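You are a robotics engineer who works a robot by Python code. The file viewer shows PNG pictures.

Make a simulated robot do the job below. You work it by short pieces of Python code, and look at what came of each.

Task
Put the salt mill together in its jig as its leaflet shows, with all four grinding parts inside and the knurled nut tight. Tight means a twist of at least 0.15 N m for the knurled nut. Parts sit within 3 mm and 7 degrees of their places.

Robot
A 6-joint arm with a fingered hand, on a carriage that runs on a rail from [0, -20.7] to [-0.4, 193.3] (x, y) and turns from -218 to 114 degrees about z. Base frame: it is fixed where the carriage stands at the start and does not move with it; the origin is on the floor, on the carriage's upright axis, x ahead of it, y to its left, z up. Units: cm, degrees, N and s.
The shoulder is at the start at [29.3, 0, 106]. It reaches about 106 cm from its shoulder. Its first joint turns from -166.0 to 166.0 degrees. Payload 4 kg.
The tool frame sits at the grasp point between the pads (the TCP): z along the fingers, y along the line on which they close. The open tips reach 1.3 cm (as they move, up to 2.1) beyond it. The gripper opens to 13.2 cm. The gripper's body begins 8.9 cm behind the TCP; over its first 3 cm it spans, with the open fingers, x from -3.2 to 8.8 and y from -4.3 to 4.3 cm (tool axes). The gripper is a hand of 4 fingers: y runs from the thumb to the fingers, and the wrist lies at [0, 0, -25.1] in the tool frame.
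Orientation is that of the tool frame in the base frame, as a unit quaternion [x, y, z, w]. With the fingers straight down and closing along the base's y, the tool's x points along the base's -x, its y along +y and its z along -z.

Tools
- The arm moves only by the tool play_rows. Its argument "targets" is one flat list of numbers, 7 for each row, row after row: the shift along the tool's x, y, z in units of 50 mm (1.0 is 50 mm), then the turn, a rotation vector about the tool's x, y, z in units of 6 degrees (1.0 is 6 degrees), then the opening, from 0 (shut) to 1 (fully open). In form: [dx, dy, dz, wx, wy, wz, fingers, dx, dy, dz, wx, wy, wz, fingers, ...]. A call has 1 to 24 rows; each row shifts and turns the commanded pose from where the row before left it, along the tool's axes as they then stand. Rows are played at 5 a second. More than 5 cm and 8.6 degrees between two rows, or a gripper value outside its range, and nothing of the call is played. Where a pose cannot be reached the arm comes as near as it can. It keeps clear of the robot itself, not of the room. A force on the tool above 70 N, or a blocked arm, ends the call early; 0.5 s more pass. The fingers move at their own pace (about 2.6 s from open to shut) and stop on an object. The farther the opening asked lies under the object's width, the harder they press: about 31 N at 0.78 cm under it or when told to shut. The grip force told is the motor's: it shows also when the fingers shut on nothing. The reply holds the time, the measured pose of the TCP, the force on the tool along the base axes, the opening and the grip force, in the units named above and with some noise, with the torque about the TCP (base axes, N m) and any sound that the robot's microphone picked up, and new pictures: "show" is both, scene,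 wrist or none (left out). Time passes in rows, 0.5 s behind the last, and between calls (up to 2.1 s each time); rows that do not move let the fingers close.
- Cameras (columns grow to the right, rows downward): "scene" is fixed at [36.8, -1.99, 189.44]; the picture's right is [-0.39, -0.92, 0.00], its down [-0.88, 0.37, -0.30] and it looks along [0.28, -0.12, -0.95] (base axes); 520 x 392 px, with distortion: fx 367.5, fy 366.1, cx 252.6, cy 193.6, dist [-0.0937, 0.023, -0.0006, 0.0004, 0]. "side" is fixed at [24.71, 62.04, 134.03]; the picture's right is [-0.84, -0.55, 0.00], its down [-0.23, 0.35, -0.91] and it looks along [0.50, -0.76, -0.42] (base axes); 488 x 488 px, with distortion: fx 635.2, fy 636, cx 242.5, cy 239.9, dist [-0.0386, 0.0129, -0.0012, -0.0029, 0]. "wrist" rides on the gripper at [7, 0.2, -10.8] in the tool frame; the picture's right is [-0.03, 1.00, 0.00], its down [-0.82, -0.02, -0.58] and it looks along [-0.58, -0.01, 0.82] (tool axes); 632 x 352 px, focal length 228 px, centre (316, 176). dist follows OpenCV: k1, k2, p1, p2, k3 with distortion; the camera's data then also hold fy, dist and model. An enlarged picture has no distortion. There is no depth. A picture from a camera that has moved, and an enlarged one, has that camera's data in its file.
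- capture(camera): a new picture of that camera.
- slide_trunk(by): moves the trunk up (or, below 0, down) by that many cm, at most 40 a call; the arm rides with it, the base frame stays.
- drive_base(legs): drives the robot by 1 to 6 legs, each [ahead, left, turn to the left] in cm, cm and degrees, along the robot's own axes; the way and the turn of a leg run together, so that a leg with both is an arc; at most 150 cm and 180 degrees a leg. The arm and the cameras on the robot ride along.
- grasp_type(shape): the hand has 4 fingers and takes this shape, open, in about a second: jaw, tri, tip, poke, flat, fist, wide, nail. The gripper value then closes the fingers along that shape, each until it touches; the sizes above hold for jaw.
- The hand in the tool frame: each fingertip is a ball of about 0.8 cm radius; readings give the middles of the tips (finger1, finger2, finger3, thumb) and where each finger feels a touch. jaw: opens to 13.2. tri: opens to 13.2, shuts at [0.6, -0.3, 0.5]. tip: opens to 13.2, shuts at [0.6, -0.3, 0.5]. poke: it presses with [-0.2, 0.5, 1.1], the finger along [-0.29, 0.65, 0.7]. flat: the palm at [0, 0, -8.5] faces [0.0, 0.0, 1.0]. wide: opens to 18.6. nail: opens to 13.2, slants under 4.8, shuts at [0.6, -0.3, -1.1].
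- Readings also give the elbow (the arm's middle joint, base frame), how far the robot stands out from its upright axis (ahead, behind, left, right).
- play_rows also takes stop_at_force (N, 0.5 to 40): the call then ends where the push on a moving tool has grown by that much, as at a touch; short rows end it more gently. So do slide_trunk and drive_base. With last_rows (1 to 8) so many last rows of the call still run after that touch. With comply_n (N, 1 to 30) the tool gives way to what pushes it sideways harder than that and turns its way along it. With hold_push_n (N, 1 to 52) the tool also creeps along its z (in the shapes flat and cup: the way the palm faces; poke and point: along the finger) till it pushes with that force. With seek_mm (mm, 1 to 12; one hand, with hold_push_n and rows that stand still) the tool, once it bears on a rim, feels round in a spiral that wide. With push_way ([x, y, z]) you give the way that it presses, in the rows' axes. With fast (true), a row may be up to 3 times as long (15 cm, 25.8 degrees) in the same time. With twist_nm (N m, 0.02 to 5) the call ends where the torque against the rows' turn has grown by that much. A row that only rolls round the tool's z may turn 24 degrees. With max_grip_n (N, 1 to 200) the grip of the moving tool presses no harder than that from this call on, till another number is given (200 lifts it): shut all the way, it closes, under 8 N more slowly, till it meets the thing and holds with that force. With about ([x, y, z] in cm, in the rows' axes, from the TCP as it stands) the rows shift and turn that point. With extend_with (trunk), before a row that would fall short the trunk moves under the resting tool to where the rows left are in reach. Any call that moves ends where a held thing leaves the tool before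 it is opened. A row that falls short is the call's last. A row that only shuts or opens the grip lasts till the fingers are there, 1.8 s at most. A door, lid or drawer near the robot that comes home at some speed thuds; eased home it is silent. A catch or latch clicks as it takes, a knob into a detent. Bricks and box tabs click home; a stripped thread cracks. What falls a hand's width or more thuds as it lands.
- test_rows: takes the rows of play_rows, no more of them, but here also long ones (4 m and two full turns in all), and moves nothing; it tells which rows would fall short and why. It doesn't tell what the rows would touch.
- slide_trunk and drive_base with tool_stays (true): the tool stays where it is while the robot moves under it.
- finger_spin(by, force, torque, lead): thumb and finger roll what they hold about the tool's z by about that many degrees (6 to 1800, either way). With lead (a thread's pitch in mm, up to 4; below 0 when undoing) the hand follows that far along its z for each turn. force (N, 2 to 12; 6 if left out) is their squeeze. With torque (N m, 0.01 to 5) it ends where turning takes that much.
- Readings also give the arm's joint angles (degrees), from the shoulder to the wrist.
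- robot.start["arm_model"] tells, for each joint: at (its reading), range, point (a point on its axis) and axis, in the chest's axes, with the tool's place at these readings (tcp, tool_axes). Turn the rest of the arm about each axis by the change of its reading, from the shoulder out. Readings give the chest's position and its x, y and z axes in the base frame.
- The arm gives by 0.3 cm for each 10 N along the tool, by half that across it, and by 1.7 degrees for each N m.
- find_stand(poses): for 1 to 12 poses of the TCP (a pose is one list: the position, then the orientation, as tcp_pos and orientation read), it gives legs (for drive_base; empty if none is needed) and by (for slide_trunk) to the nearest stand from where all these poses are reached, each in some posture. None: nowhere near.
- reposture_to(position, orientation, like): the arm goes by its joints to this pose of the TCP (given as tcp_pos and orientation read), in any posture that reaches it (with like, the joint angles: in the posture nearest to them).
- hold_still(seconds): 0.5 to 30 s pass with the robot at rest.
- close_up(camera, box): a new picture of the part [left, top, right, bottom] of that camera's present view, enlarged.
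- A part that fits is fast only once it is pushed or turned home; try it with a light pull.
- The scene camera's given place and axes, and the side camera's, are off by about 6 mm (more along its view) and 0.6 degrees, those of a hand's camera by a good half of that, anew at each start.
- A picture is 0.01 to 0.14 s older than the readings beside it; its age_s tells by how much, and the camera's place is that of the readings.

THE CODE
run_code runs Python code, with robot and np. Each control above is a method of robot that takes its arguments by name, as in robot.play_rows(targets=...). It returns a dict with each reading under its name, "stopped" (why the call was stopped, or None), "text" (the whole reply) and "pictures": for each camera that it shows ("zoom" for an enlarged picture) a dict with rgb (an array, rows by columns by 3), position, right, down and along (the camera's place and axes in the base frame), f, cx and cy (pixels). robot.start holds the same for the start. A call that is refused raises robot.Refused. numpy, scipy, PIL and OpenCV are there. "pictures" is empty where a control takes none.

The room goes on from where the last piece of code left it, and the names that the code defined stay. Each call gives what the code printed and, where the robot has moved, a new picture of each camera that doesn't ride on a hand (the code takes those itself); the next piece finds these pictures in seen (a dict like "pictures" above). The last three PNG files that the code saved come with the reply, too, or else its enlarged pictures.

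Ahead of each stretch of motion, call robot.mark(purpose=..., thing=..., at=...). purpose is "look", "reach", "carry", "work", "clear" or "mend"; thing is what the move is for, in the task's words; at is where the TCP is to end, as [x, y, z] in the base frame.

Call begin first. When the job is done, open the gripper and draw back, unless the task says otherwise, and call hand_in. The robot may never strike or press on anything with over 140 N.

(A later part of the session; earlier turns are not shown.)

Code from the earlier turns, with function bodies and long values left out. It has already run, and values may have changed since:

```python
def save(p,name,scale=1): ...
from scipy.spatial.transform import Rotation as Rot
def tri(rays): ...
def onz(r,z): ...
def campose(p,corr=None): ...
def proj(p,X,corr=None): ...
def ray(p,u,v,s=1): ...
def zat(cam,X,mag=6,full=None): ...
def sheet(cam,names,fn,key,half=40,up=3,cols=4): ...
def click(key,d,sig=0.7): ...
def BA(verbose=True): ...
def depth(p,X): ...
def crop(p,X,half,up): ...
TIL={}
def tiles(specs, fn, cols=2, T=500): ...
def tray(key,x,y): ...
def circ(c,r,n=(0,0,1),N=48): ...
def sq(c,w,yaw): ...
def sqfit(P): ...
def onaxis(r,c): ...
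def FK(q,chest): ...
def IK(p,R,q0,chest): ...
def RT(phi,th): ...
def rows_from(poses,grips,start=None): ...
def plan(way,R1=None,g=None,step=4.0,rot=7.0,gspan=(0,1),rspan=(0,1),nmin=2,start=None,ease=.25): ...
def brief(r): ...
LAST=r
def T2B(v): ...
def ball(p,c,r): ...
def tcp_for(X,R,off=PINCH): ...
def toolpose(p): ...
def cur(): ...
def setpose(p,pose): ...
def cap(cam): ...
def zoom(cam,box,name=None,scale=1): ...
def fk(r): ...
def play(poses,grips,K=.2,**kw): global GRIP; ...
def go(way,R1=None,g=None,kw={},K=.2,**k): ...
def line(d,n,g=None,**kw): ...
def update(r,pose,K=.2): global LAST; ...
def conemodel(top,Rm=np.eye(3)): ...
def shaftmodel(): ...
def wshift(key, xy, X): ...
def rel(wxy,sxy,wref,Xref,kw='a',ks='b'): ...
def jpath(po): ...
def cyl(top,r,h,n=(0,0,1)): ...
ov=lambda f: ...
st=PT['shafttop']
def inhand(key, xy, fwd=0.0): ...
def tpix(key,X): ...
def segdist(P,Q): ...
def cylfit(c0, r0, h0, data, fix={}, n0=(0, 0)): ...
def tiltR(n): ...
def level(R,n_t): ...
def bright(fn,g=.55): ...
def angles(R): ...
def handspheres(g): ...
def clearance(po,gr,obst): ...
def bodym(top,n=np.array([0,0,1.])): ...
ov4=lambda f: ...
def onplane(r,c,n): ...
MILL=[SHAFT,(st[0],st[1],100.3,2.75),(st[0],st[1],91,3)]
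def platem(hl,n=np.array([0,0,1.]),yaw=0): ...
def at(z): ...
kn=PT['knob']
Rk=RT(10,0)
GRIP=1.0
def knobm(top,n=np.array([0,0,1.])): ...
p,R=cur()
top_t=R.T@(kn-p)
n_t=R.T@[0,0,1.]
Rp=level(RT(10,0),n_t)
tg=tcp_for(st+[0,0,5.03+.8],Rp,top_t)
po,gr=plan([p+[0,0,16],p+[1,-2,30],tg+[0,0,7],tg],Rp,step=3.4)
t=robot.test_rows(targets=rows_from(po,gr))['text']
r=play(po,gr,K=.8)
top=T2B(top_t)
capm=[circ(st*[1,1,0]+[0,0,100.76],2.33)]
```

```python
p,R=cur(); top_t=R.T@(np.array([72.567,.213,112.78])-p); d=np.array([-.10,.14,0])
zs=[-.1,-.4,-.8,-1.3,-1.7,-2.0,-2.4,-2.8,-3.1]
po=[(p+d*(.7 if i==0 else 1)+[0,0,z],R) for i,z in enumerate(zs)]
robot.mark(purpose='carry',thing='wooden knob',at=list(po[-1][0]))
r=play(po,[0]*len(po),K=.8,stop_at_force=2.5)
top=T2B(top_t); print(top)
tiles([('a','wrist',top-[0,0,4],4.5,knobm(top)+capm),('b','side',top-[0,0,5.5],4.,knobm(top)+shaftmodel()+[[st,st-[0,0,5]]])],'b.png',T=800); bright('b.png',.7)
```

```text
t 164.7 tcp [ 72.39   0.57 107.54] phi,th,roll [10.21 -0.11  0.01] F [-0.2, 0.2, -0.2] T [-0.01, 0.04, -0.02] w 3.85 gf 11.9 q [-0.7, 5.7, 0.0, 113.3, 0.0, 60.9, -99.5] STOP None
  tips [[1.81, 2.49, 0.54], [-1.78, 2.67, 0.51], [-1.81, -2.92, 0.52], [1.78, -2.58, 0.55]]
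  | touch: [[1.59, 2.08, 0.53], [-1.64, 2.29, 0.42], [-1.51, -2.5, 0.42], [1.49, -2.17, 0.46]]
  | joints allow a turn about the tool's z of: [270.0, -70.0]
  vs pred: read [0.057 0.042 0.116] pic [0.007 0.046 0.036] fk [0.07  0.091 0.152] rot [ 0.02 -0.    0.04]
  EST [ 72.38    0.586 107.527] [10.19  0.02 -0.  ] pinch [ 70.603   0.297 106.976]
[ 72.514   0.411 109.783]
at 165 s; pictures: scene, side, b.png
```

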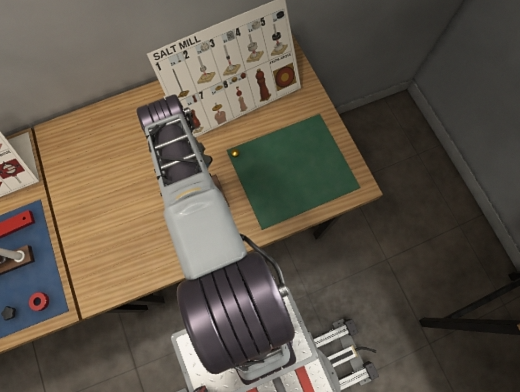

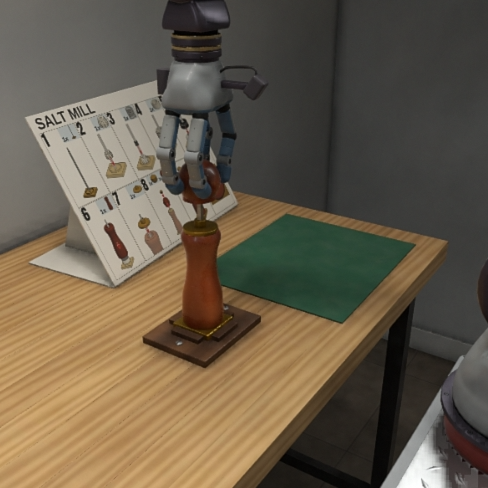

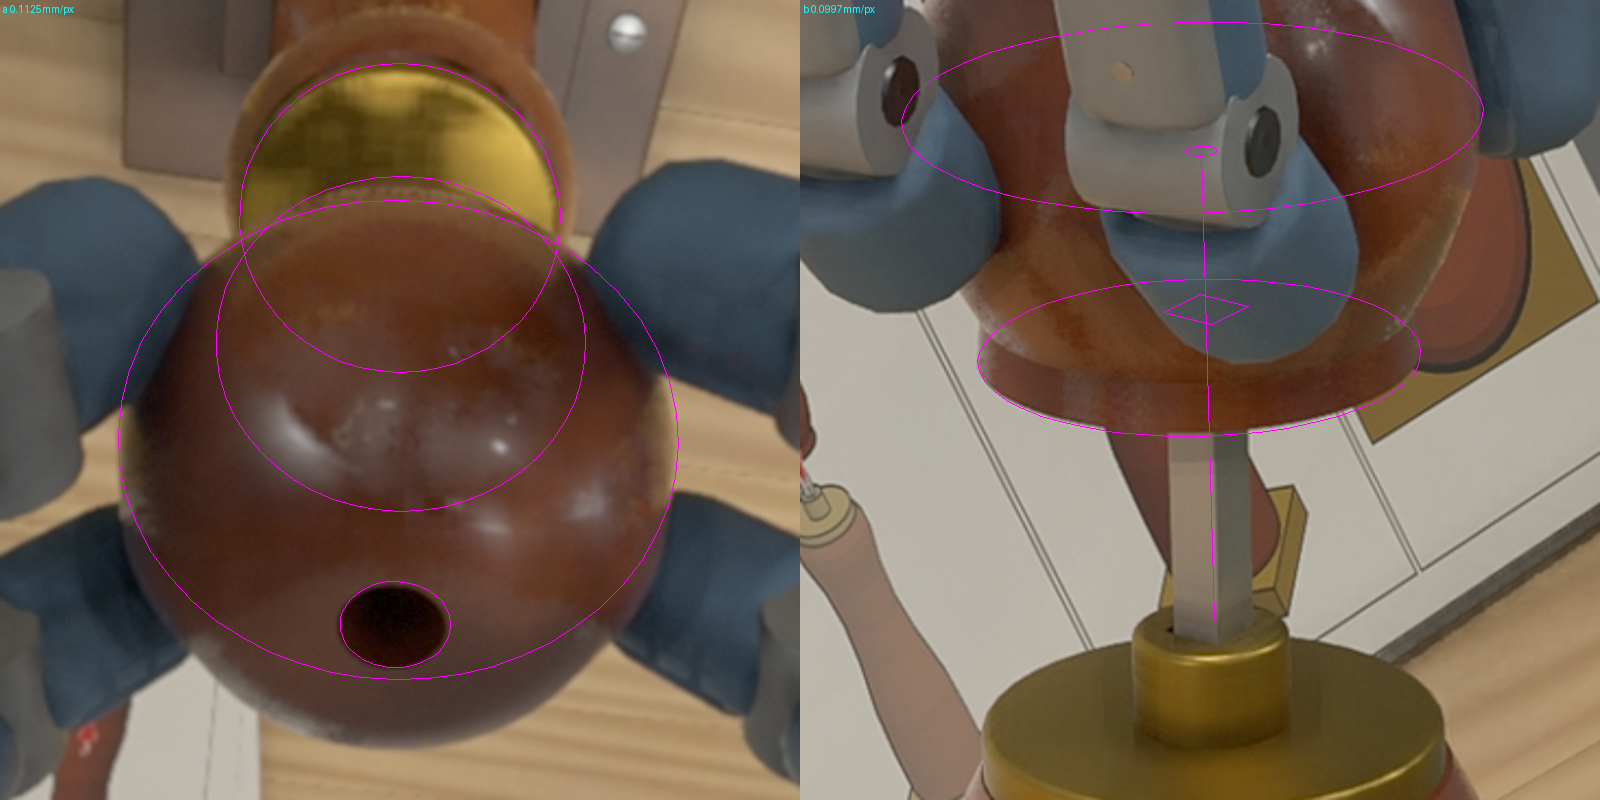

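```python
p,R=cur(); d=np.array([-.055,-.06,0])
zs=[-.1,-.3,-.48,-.64,-.8,-1.0,-1.3,-1.7,-2.1,-2.5,-2.75,-2.95,-3.15,-3.4,-3.6,-3.75,-3.87,-3.99,-4.11,-4.23,-4.35]
po=[(p+d+[0,0,z],R) for z in zs]
robot.mark(purpose='carry',thing='wooden knob',at=list(p+d+[0,0,-4.0]))
r=play(po,[0]*len(po),K=.8,stop_at_force=3.0)
top=T2B(top_t); print(top)
tiles([('a','wrist',top,2.5,[circ(st,.15)]),('b','side',top-[0,0,2.5],5.,shaftmodel())],'b.png',T=800); bright('b.png',.7)
```

```text
t 169.2 tcp [ 72.24   0.46 103.47] phi,th,roll [10.21 -0.11  0.01] F [0.5, 1.5, 0.9] T [-0.01, -0.04, -0.01] w 3.86 gf 12.0 q [-0.6, 8.0, 0.0, 117.2, 0.0, 54.8, -99.6] STOP stopped in row 20: the force on the tool changed by as much as was asked; the commanded pose now lies on the row's line, as far along as the tool got
  tips [[1.81, 2.49, 0.54], [-1.78, 2.67, 0.51], [-1.81, -2.92, 0.52], [1.78, -2.58, 0.55]]
  | touch: [[1.57, 2.05, 0.48], [-1.62, 2.3, 0.41], [-1.6, -2.46, 0.4], [1.51, -2.14, 0.53]]
  | joints allow a turn about the tool's z of: [270.0, -70.0]
  | stopped in row 20: the force on the tool changed by as much as was asked; the commanded pose now lies on the row's line, as far along as the tool got
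  vs pred: read [-0.    -0.062 -0.053] pic [0.019 0.023 0.031] fk [-0.004  0.02   0.015] rot [0. 0. 0.]
  EST [ 72.24    0.522 103.523] [10.19 -0.02 -0.02] pinch [ 70.463   0.233 102.974]
[ 72.376   0.347 105.78 ]
at 169 s; pictures: scene, side, b.png
```

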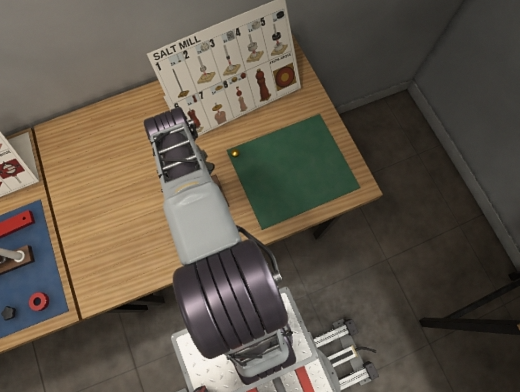

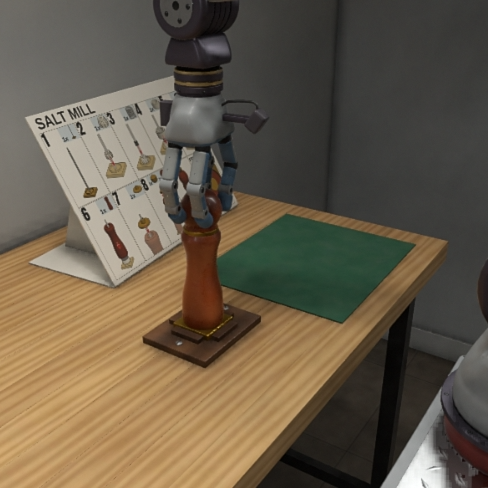

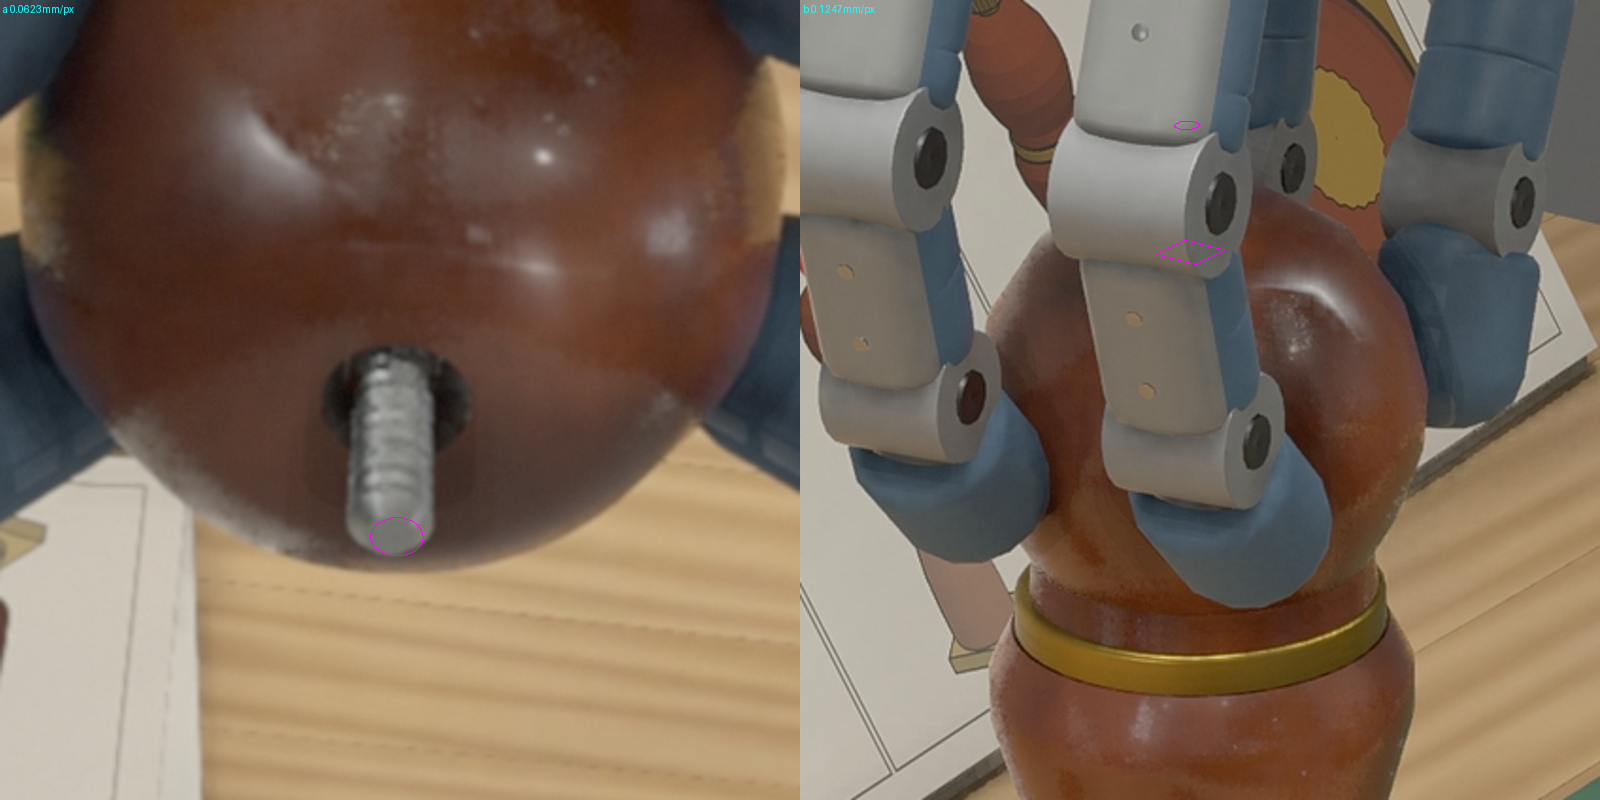

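```python
NF=cylfit([82.25,-14.6,85.8],1.22,1.05,[('ns','top',[(250,507),(448,690),(55,680),(245,868),(110,562),(390,560),(110,815),(385,815)]),('ns','bot',[(265,935),(390,875),(150,895)]),
('nd','top',[(935,665),(740,745),(620,730),(860,725),(860,592),(640,580)]),('nd','bot',[(745,897),(630,882),(870,873)])],fix={3:(0,.005),4:(0,.005)})
print(tri([tray('ns',246,657),tray('nd',740,612)]))
nc=NF[0]
tiles([('n1','scene',nc,1.7,cyl(nc,NF[2],NF[3]))],'b.png',cols=1,T=500)
p,R=cur(); Rn=RT(62,0); PT0=np.array([1.8,-.12,.48])
tg=tcp_for([nc[0],nc[1],85.6],Rn,PT0)
_g=GRIP; GRIP=.48
po,gr=plan([p+[0,0,10],p+[1,-1,12],tg+[0,0,28],tg+[0,0,14],tg],Rn,g=.3,step=3.3,rspan=(.15,.8),gspan=(.15,.6))
MILL=[(st[0],st[1],106.9,.3),(st[0],st[1],105.2,2.0),(st[0],st[1],104.2,2.85),(st[0],st[1],91,3)]
print(np.array([a for a,b in po]).round(1).tolist()); print(clearance(po,gr,MILL)); print(jpath(po)[-1]); GRIP=_g
print(robot.test_rows(targets=rows_from(po,gr))['text'])
```

```text
top [ 82.252 -14.583  85.812] tilt x,y deg [-1.582  0.11 ] r 1.214 h 1.078 rms 3.44
(array([ 82.268, -14.597,  86.141]), [0.038, 0.038])
[[72.2, 0.5, 104.2], [72.3, 0.5, 105.7], [72.4, 0.3, 107.9], [73.1, -0.5, 110.6], [74.7, -2.5, 112.3], [76.7, -5.0, 112.0], [78.4, -7.2, 110.5], [79.9, -9.0, 108.3], [81.0, -10.4, 105.7], [81.8, -11.4, 102.8], [82.4, -12.1, 99.7], [82.7, -12.6, 96.6], [82.9, -12.8, 93.4], [83.0, -12.9, 90.4], [83.0, -12.9, 88.2], [83.0, -12.9, 86.8], [83.0, -12.9, 86.1]]
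[0.1, 0.1, 1.0, 2.5, 3.1, 3.7, 4.5, 5.4, 5.8, 5.7, 6.0, 6.7, 7.1, 7.4, 7.4, 7.4, 7.4]
[14, 36, 104, 0, 40, -166]
every row is in reach
fingertips at the last pose, as now bent (base frame): [[80.1, -13.3, 85.6], [81.6, -10.0, 85.6], [86.5, -12.7, 85.6], [84.6, -15.7, 85.6]]
at 169 s; pictures: scene, side, b.png
```

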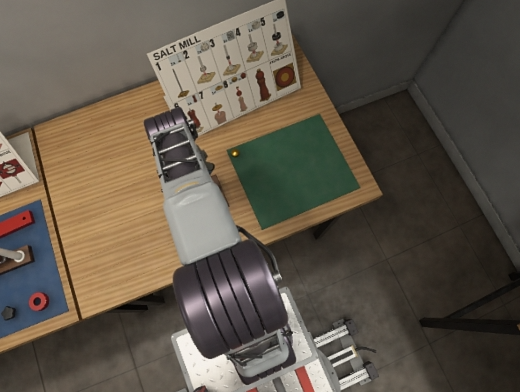

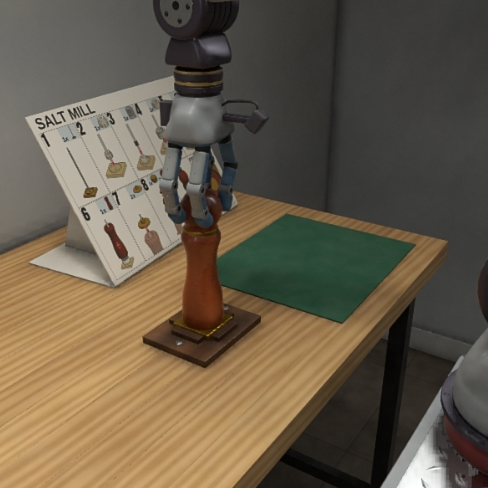

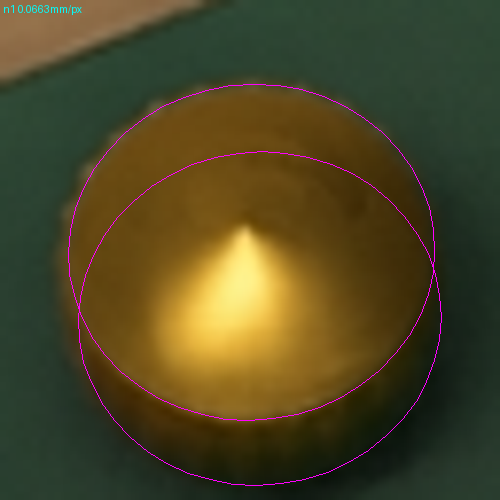

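```python
p,R=cur()
robot.mark(purpose='clear',thing='wooden knob',at=list(p+[0,0,8]))
r=play([(p+[0,0,.04],R)],[.48],K=.3)
p,R=cur(); Rn=RT(58,0); nc=np.array([82.27,-14.57,85.81])
tg=tcp_for([nc[0],nc[1],85.5],Rn,PT0)
po,gr=plan([p+[0,0,10],p+[1,-1,12],tg+[0,0,28],tg+[0,0,14],tg],Rn,g=.3,step=3.3,rspan=(.15,.8),gspan=(.15,.6))
robot.mark(purpose='reach',thing='knurled nut',at=list(tg))
r=play(po,gr,K=.8)
fw=cap('wrist'); fs=cap('side'); tips=[T2B(t) for t in LAST['fingertips']]
def nutm(top): return cyl(top,1.22,1.08)+[[np.array(top)+[0,0,.33]]]
tiles([('a','wrist',nc-[0,0,.5],3.6,ov(fw)+nutm(nc)),('b','scene',nc-[0,0,.5],5,nutm(nc))],'b.png',T=700)
tiles([('c','side',st-[0,0,2],3.5,shaftmodel()),('d','scene',st-[0,0,2],3.5,shaftmodel())],'a.png',T=700)
```

```text
t 170.6 tcp [ 72.25   0.46 103.51] phi,th,roll [10.21 -0.11  0.01] F [0.3, -0.2, 0.4] T [0.01, -0.02, -0.02] w 6.33 gf 0.0 q [-0.6, 8.0, 0.0, 117.2, 0.0, 54.9, -99.6] STOP None
  tips [[1.84, 3.97, 0.49], [-1.75, 3.84, 0.5], [-1.82, -4.05, 0.44], [1.93, -4.04, 0.6]]
  | joints allow a turn about the tool's z of: [270.0, -70.0]
  vs pred: read [ 0.01  -0.062 -0.053] pic [0.027 0.028 0.02 ] fk [-0.048  0.019 -0.025] rot [ 0.    0.06 -0.  ]
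  EST [ 72.233   0.522 103.556] [10.19 -0.04 -0.01] pinch [ 70.456   0.233 103.007]
t 174.5 tcp [ 83.29 -12.95  85.89] phi,th,roll [58.05  0.25 -0.27] F [-0.1, 0.2, -0.3] T [0.02, -0.02, 0.03] w 4.01 gf 0.0 q [13.7, 36.1, 0.0, 104.3, 0.4, 39.4, -162.1] STOP None
  tips [[1.83, 2.72, 0.49], [-1.82, 2.82, 0.53], [-1.83, -2.81, 0.53], [1.9, -2.77, 0.52]]
  | joints allow a turn about the tool's z of: [330.0, -10.0]
  vs pred: read [ 0.168  0.03  -0.09 ] pic [ 0.03  -0.019 -0.108] fk [0.032 0.063 0.01 ] rot [ 0.16 -0.29  0.06]
  EST [ 83.175 -12.944  85.956] [58.05  0.23 -0.13] pinch [ 82.199 -14.454  85.399]
at 174 s; pictures: scene, side, b.png, a.png
```

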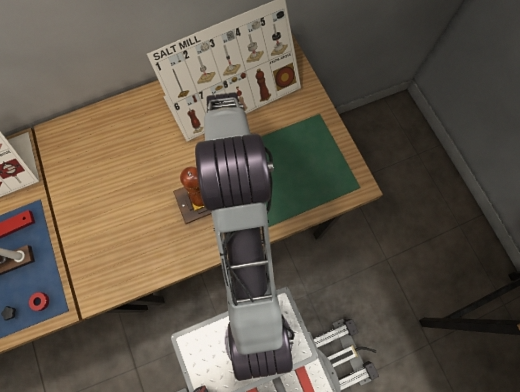

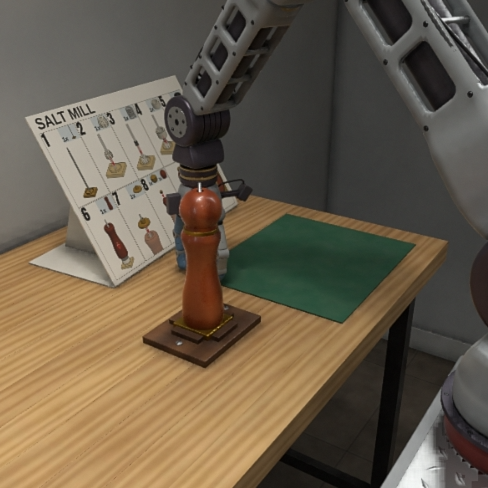

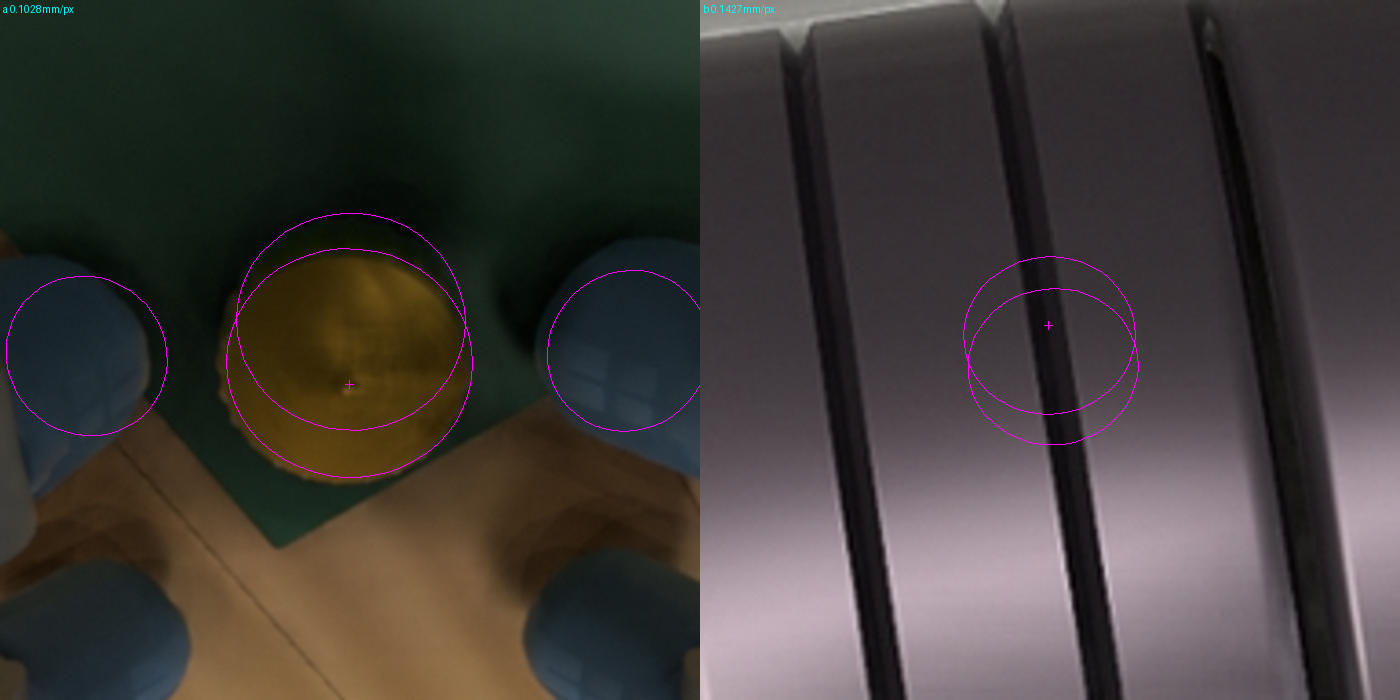

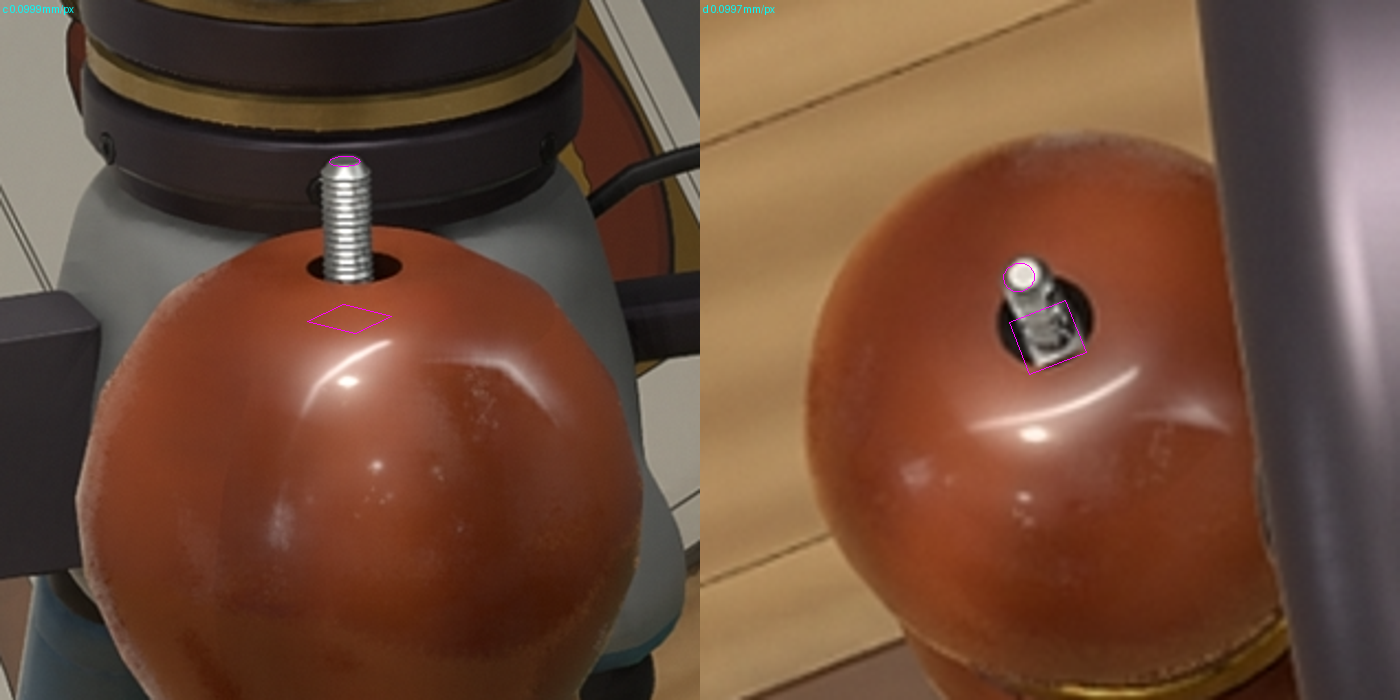

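```python
p,R=cur(); p1=p+[0,0,-.15]+R[:,1]*.02
robot.mark(purpose='reach',thing='knurled nut',at=list(p1))
r=play([(p1,R)]*6,[.26]+[0]*5,K=.6,max_grip_n=11)
tiles([('a','wrist',nc-[0,0,.5],2.2,nutm(nc))],'b.png',cols=1,T=800); bright('b.png',.6)
```

```text
t 176.8 tcp [ 83.3  -12.97  85.87] phi,th,roll [58.05  0.25 -0.27] F [0.0, -0.3, 0.1] T [0.05, 0.02, -0.01] w 1.54 gf 10.7 q [13.7, 36.4, 0.0, 104.3, 0.4, 39.1, -162.1] STOP None
  tips [[1.77, 1.69, 0.5], [-1.77, 0.62, 0.35], [-1.83, -0.54, 0.36], [1.9, -1.77, 0.38]]
  | mean force: [0.01, 0.03, 0.19]
  | touch: [[1.85, 1.11, 0.44], -, -, [1.84, -1.31, 0.39]]
  | joints allow a turn about the tool's z of: [330.0, -10.0]
  vs pred: read [ 0.142 -0.036  0.064] pic [ 0.117  0.054 -0.205] fk [ 0.023  0.01  -0.105] rot [ 0.02 -0.06  0.  ]
  EST [ 83.197 -12.931  85.761] [58.05  0.26 -0.15] pinch [ 82.221 -14.442  85.203]
at 177 s; pictures: scene, side, b.png
```

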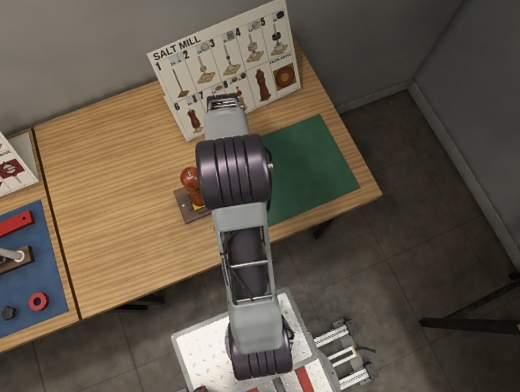

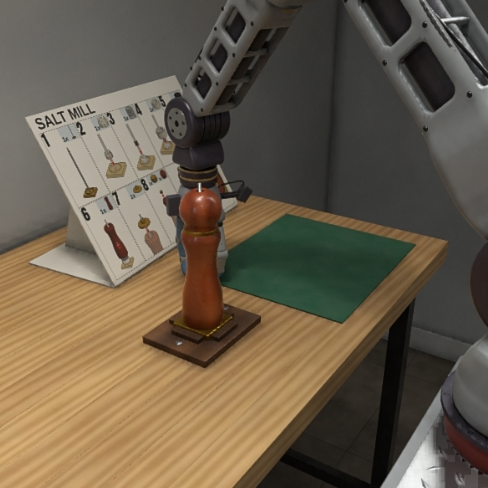

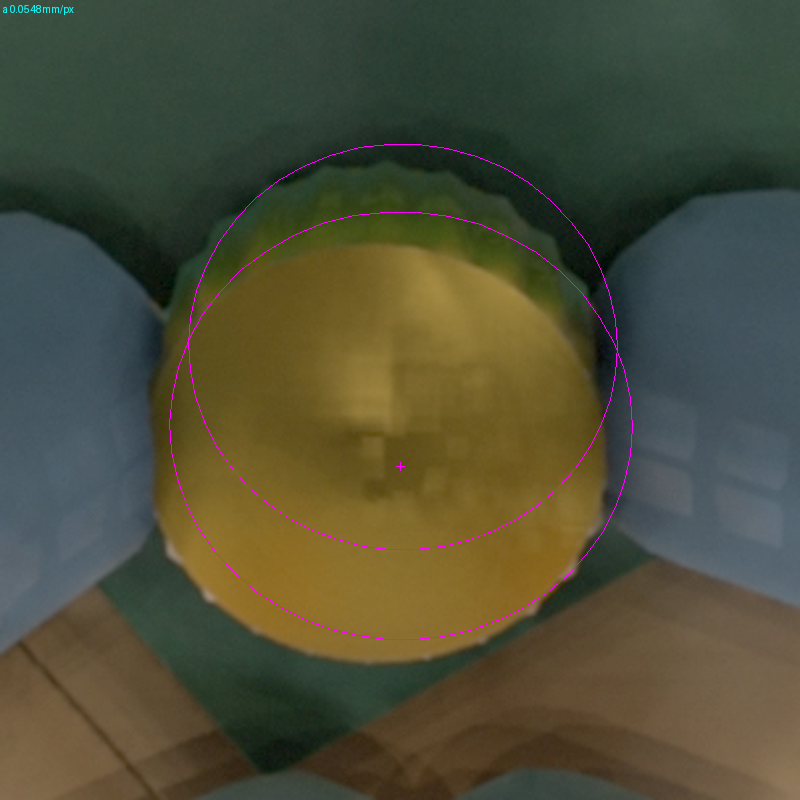

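```python
p,R=cur(); top_t=R.T@(onz(tray('a',379,447),85.81)-p); print(top_t)
n_t=R.T@[0,0,1.]; Rp=level(RT(58,0),n_t)
tg=tcp_for(st+[0,0,1.53+.7],Rp,top_t)
po,gr=plan([p+[0,0,16],p+[0,0,30],tg+[0,0,7],tg],Rp,step=3.4)
print(np.array([a+b@top_t-[0,0,1.53] for a,b in po]).round(1).tolist()); print(clearance(po,gr,MILL))
t=robot.test_rows(targets=rows_from(po,gr))['text']; print(t); assert t.startswith('every')
robot.mark(purpose='carry',thing='knurled nut',at=list(tg))
r=play(po,gr,K=.8)
top=T2B(top_t); print(top)
kt=np.array([72.40,.33,105.78])
tiles([('a','wrist',top-[0,0,2],3.8,nutm(top)+knobm(kt)[1:2]+capm),('b','side',top-[0,0,1.5],2.8,nutm(top)+shaftmodel())],'b.png',T=800); bright('b.png',.7)
```

```text
[ 1.838 -0.2   -0.057]
[[82.4, -14.6, 85.1], [82.4, -14.6, 86.8], [82.4, -14.6, 89.4], [82.3, -14.5, 92.8], [82.1, -14.2, 96.2], [81.8, -13.7, 99.5], [81.3, -12.9, 102.8], [80.5, -11.7, 105.8], [79.3, -10.0, 108.5], [77.8, -7.7, 110.5], [76.0, -5.0, 111.5], [74.2, -2.2, 111.2], [73.0, -0.4, 109.9], [72.5, 0.3, 108.4], [72.5, 0.4, 107.6]]
[8.8, 8.9, 8.9, 8.9, 8.6, 8.0, 7.5, 7.4, 7.8, 7.4, 6.1, 4.5, 2.8, 1.3, 0.5]
every row is in reach
fingertips at the last pose, as now bent (base frame): [[71.0, 1.3, 108.7], [73.9, 3.8, 108.8], [74.8, 3.2, 108.8], [73.9, -0.6, 108.8]]
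t 180.3 tcp [ 73.35   2.05 109.48] phi,th,roll [58.05  0.16  0.04] F [-0.6, 0.1, 0.2] T [0.01, -0.01, -0.03] w 1.48 gf 11.2 q [-2.5, 6.0, 0.0, 110.1, 0.3, 63.8, -145.8] STOP None
  tips [[1.77, 1.69, 0.5], [-1.77, 0.62, 0.35], [-1.83, -0.54, 0.36], [1.87, -1.76, 0.51]]
  | touch: [[1.95, 1.22, 0.45], -, -, [1.86, -1.26, 0.52]]
  | joints allow a turn about the tool's z of: [310.0, -20.0]
  off command by [0.034 0.087 0.266]
  vs pred: read [ 0.044 -0.055  0.136] pic [-0.023  0.025 -0.119] fk [-0.013  0.017 -0.031] rot [0. 0. 0.]
  EST [ 73.306   2.105 109.344] [58.11  0.23  0.06] pinch [ 72.33    0.595 108.787]
[ 72.505   0.439 109.393]
at 180 s; pictures: scene, side, b.png
```

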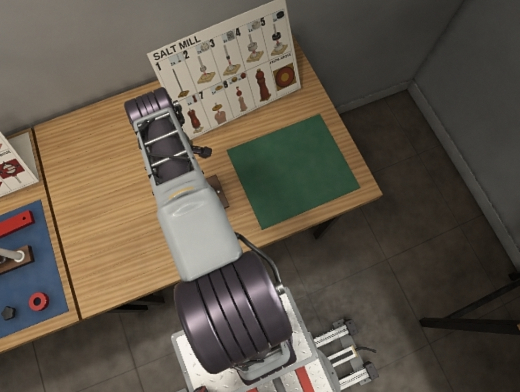

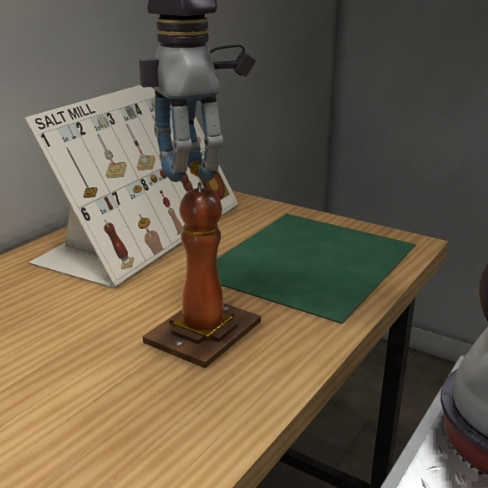

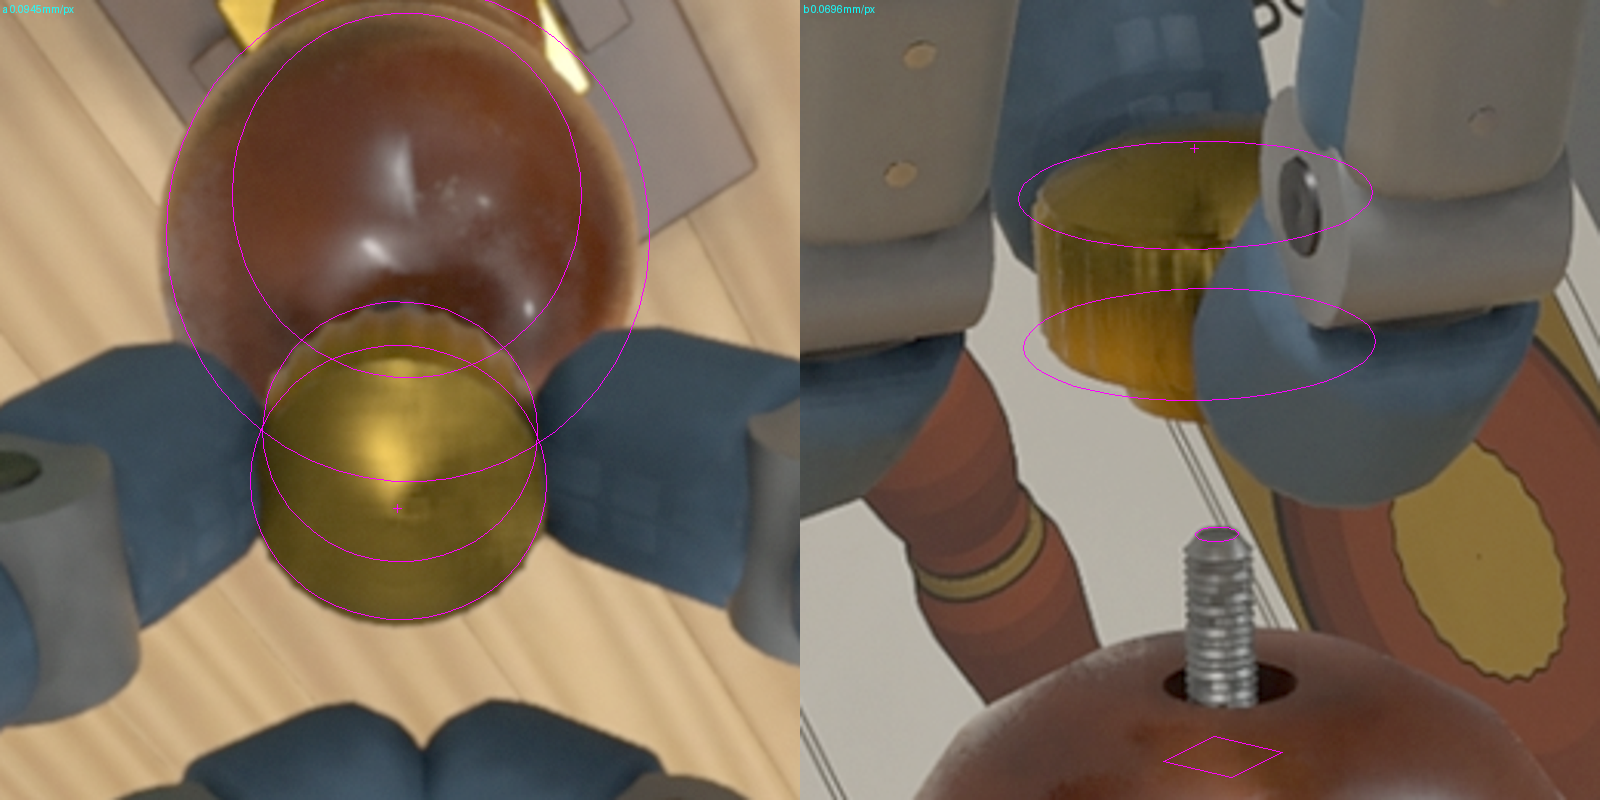

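```python
kh,e=tri([tray('c',354.5,267),tray('d',1045,322)]); tp,e2=tri([tray('c',345,161),tray('d',1022,273)]); print(kh,e,tp,e2,st)
kc=kh-[0,0,2.5]
print('knob centre px',tpix('a',kc),'r px',2.85*TIL['a'][0]['f']/depth(TIL['a'][0],kc)*TIL['a'][5], tpix('a',circ(kc,2.85))[:,1].min(),tpix('a',circ(kc,2.85))[:,0].min(),tpix('a',circ(kc,2.85))[:,0].max())
s=wshift('a',(399.5+tpix('a',kc)[0,0]-(tpix('a',circ(kc,2.85))[:,0].min()+tpix('a',circ(kc,2.85))[:,0].max())/2,tpix('a',kc)[0,1]),kc); print(s)
c0=tpix('a',top)[0]; o,d=tray('a',c0[0]+3.5,c0[1]+8)
X,e=tri([(o+s,d),tray('b',1209,188)]); print(X,e,X-tp)
```

```text
[ 72.409   0.31  105.784] [0.007, 0.007] [ 72.503   0.31  106.883] [0.004, 0.004] [ 72.467   0.353 106.897]
knob centre px [[406.806 257.957]] r px 240.80977574846713 -15.120451695897506 164.6929661874916 648.5134902559455
[-0.07   0.047 -0.001]
[ 72.386   0.498 109.495] [0.04, 0.04] [-0.116  0.187  2.612]
at 180 s; pictures: none, as the robot has not moved
```

```python
p,R=cur(); top_t=R.T@(np.array([tp[0]-.117,tp[1]+.16,109.495])-p); d=np.array([.117,-.15,0])
zs=[-.1,-.3,-.55,-.75,-.88]+[-.88-.08*i for i in range(1,13)]
po=[(p+d*(.7 if i==0 else 1)+[0,0,z],R) for i,z in enumerate(zs)]
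robot.mark(purpose='carry',thing='knurled nut',at=list(p+d+[0,0,-1.3]))
r=play(po,[0]*len(po),K=.8,stop_at_force=2.0)
top=T2B(top_t); print(top)
tiles([('a','wrist',top-[0,0,2],4.2,nutm(top)+knobm(kh)[1:2]),('b','side',top-[0,0,1.2],2.4,nutm(top)+[[tp,tp-[0,0,1.1]]])],'b.png',T=800); bright('b.png',.7)
```

```text
t 183.0 tcp [ 73.53   1.74 107.95] phi,th,roll [58.05  0.16  0.04] F [-0.6, 0.4, 0.0] T [0.01, 0.01, 0.0] w 1.47 gf 10.9 q [-2.2, 6.9, 0.0, 111.0, 0.3, 62.0, -146.0] STOP stopped in row 11: the force on the tool changed by as much as was asked; the commanded pose now lies on the row's line, as far along as the tool got
  tips [[1.77, 1.69, 0.5], [-1.77, 0.62, 0.35], [-1.83, -0.54, 0.36], [1.87, -1.76, 0.51]]
  | touch: [[1.94, 1.17, 0.52], -, -, [1.81, -1.34, 0.41]]
  | joints allow a turn about the tool's z of: [310.0, -20.0]
  | stopped in row 11: the force on the tool changed by as much as was asked; the commanded pose now lies on the row's line, as far along as the tool got
  vs pred: read [ 0.013 -0.115 -0.081] pic [-0.054  0.007 -0.016] fk [0.006 0.044 0.036] rot [0. 0. 0.]
  EST [ 73.517   1.855 108.031] [58.04  0.24  0.05] pinch [ 72.54    0.346 107.473]
[ 72.595   0.221 108.182]
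at 183 s; pictures: scene, side, b.png
```

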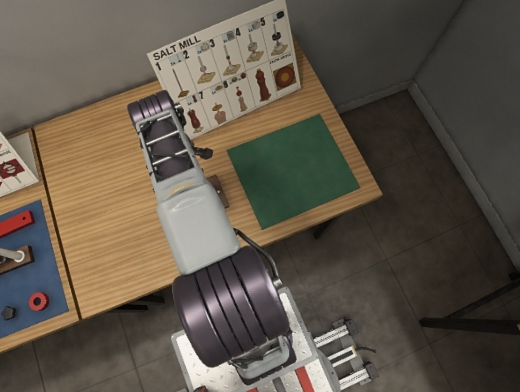

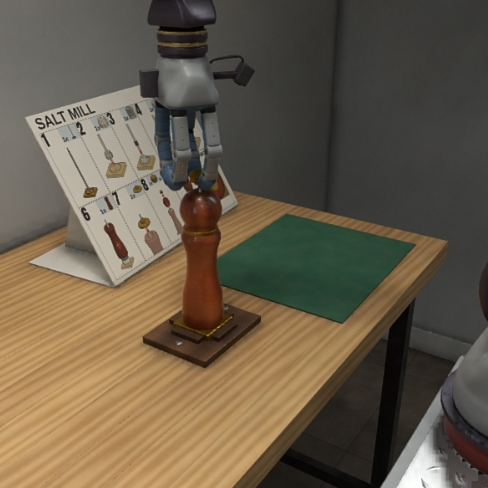

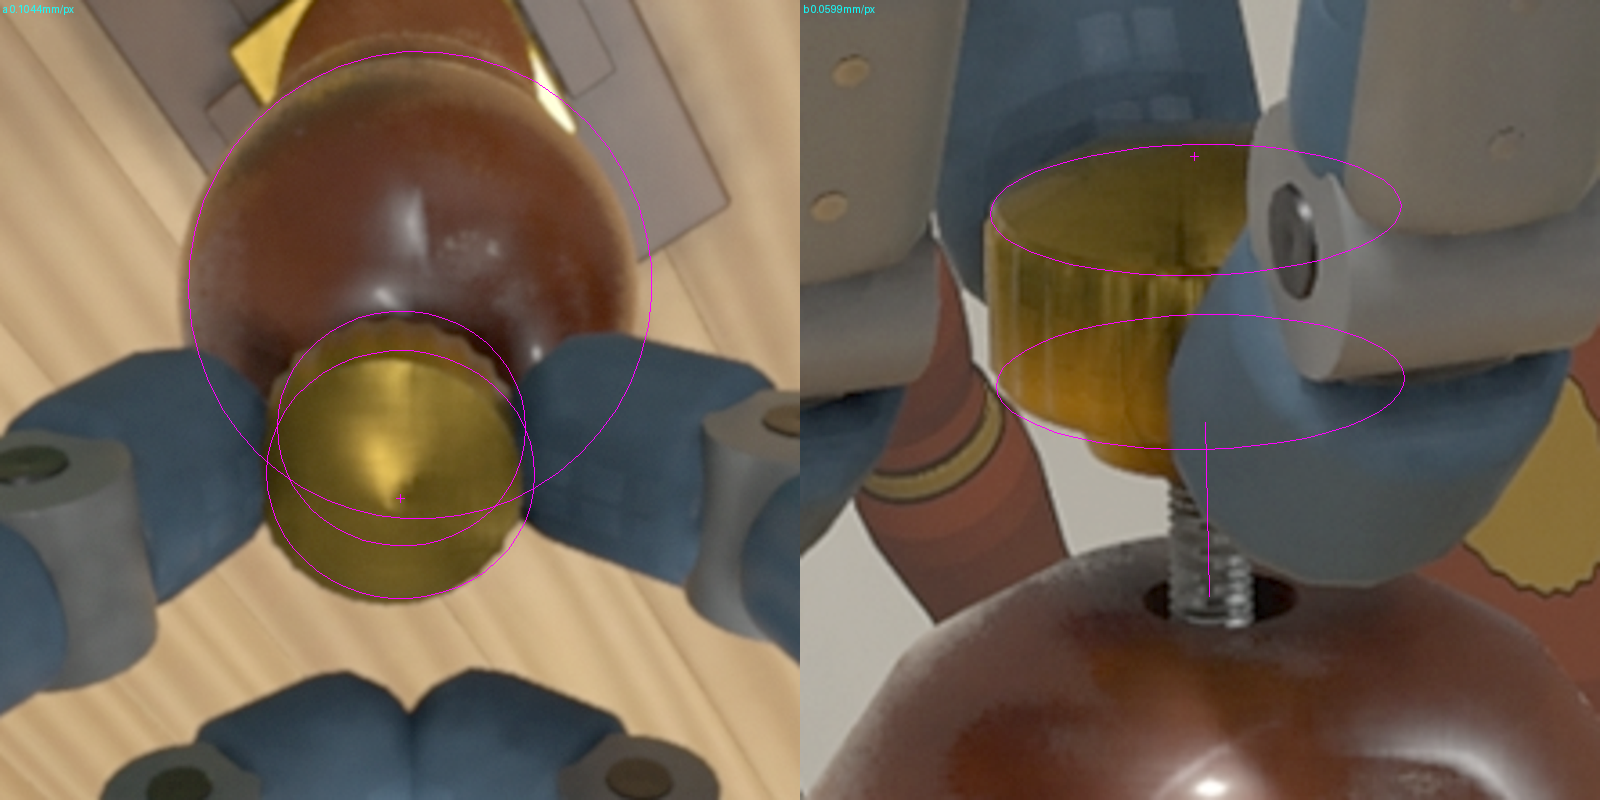

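```python
p,R=cur(); d=np.array([-.08,-.02,0])
robot.mark(purpose='work',thing='knurled nut',at=list(p+d+[0,0,-.1]))
r=play([(p+d*.6,R),(p+d,R)]+[(p+d,R)]*3,[0]*5,K=.8,hold_push_n=3)
top=T2B(top_t); print(top)
tiles([('a','wrist',top-[0,0,2],4.2,nutm(top)+knobm(kh)[1:2]),('b','side',top-[0,0,1.2],2.4,nutm(top)+[[tp,tp-[0,0,1.1]]])],'b.png',T=800); bright('b.png',.7)
```

```text
t 184.2 tcp [ 73.54   1.75 107.91] phi,th,roll [58.05  0.16  0.04] F [0.9, -0.2, 0.0] T [0.04, -0.02, 0.03] w 1.47 gf 10.4 q [-2.2, 6.8, 0.0, 111.4, 0.3, 61.7, -146.0] STOP None
  tips [[1.77, 1.69, 0.5], [-1.77, 0.62, 0.35], [-1.83, -0.54, 0.36], [1.87, -1.76, 0.51]]
  | mean force: [0.35, 0.66, 0.63]
  | touch: [[1.92, 1.17, 0.49], -, -, [1.77, -1.3, 0.48]]
  | joints allow a turn about the tool's z of: [310.0, -20.0]
  vs pred: read [ 0.12  -0.103  0.013] pic [-0.02   0.005  0.014] fk [-0.044  0.04  -0.008] rot [0. 0. 0.]
  EST [ 73.42    1.853 107.897] [58.03  0.24  0.06] pinch [ 72.443   0.344 107.339]
[ 72.498   0.219 108.047]
at 184 s; pictures: scene, side, b.png
```

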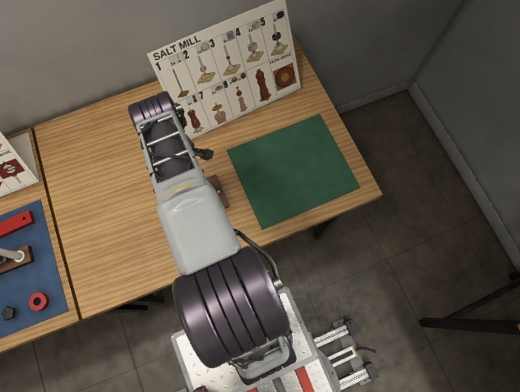

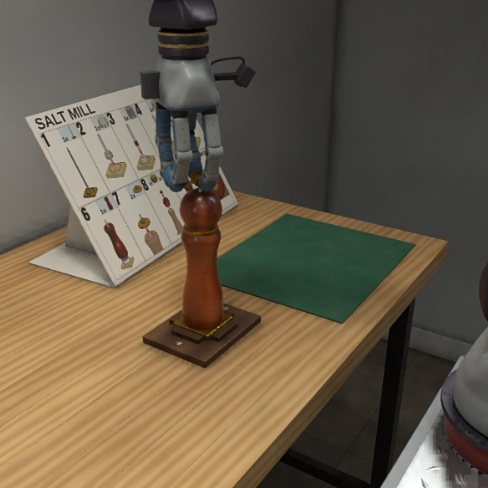

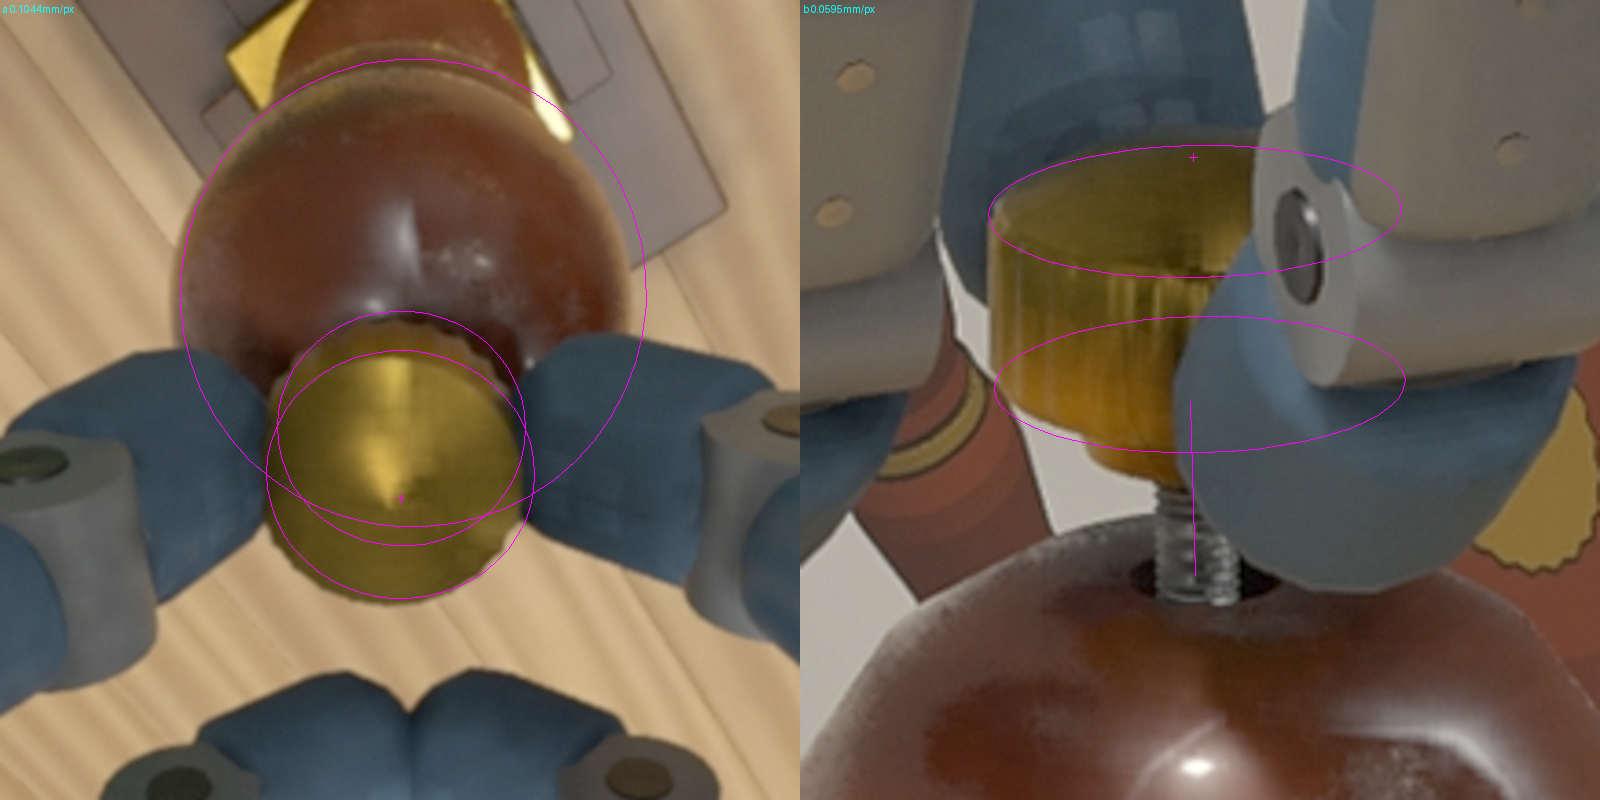

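```python
NA=np.array([1.87,-.06,0])
def turnposes(angs,dz=None,start=None):
    p,R=start or cur(); c=p+R@NA; out=[]
    for i,a in enumerate(angs):
        Rk=Rot.from_euler('z',-a,degrees=True).as_matrix()@R; out.append((c-Rk@NA+[0,0,0 if dz is None else dz[i]],Rk))
    return out
def nutT(r):
    F=np.array(r['contact_force']);T=np.array(r['torque']); a=cur()[1]@NA
    return (T-np.cross(a/100,F))[2]
angs=[0,0,0,0,3,9]+[9+8.4*i for i in range(1,18)]+[156]
po=turnposes(angs)
robot.mark(purpose='work',thing='knurled nut',at=list(po[-1][0]))
r=play(po,[0]*len(po),K=.8,hold_push_n=3,twist_nm=.12)
top=T2B(top_t); print(top,'axis',T2B(NA),'twist',nutT(r))
tiles([('a','wrist',top-[0,0,2],4.2,nutm(top)+knobm(kh)[1:2]),('b','side',tp,2.4,[[tp,tp-[0,0,1.1]],circ(kh,.475)])],'b.png',T=800); bright('b.png',.7)
```

```text
t 189.4 tcp [ 72.4   -1.67 107.43] phi,th,roll [-97.7    0.15   0.17] F [1.2, 2.2, 2.8] T [0.04, -0.02, 0.01] w 1.45 gf 10.9 q [2.2, 5.7, 0.0, 113.6, -0.2, 60.6, 5.8] STOP None
  tips [[1.77, 1.69, 0.5], [-1.77, 0.62, 0.35], [-1.83, -0.54, 0.36], [1.87, -1.76, 0.51]]
  | touch: [[1.8, 1.19, 0.5], -, -, [1.85, -1.15, 0.48]]
  | joints allow a turn about the tool's z of: [160.0, -170.0]
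  vs pred: read [ 0.075 -0.019  0.022] pic [-0.05  -0.106  0.028] fk [-0.02   0.029 -0.014] rot [0. 0. 0.]
  EST [ 72.325  -1.651 107.408] [-97.87   0.16   0.13] pinch [ 72.602   0.126 106.853]
[ 72.5     0.216 107.562] axis [ 72.522   0.209 107.403] twist 0.02800308932585207
at 189 s; pictures: scene, side, b.png
```

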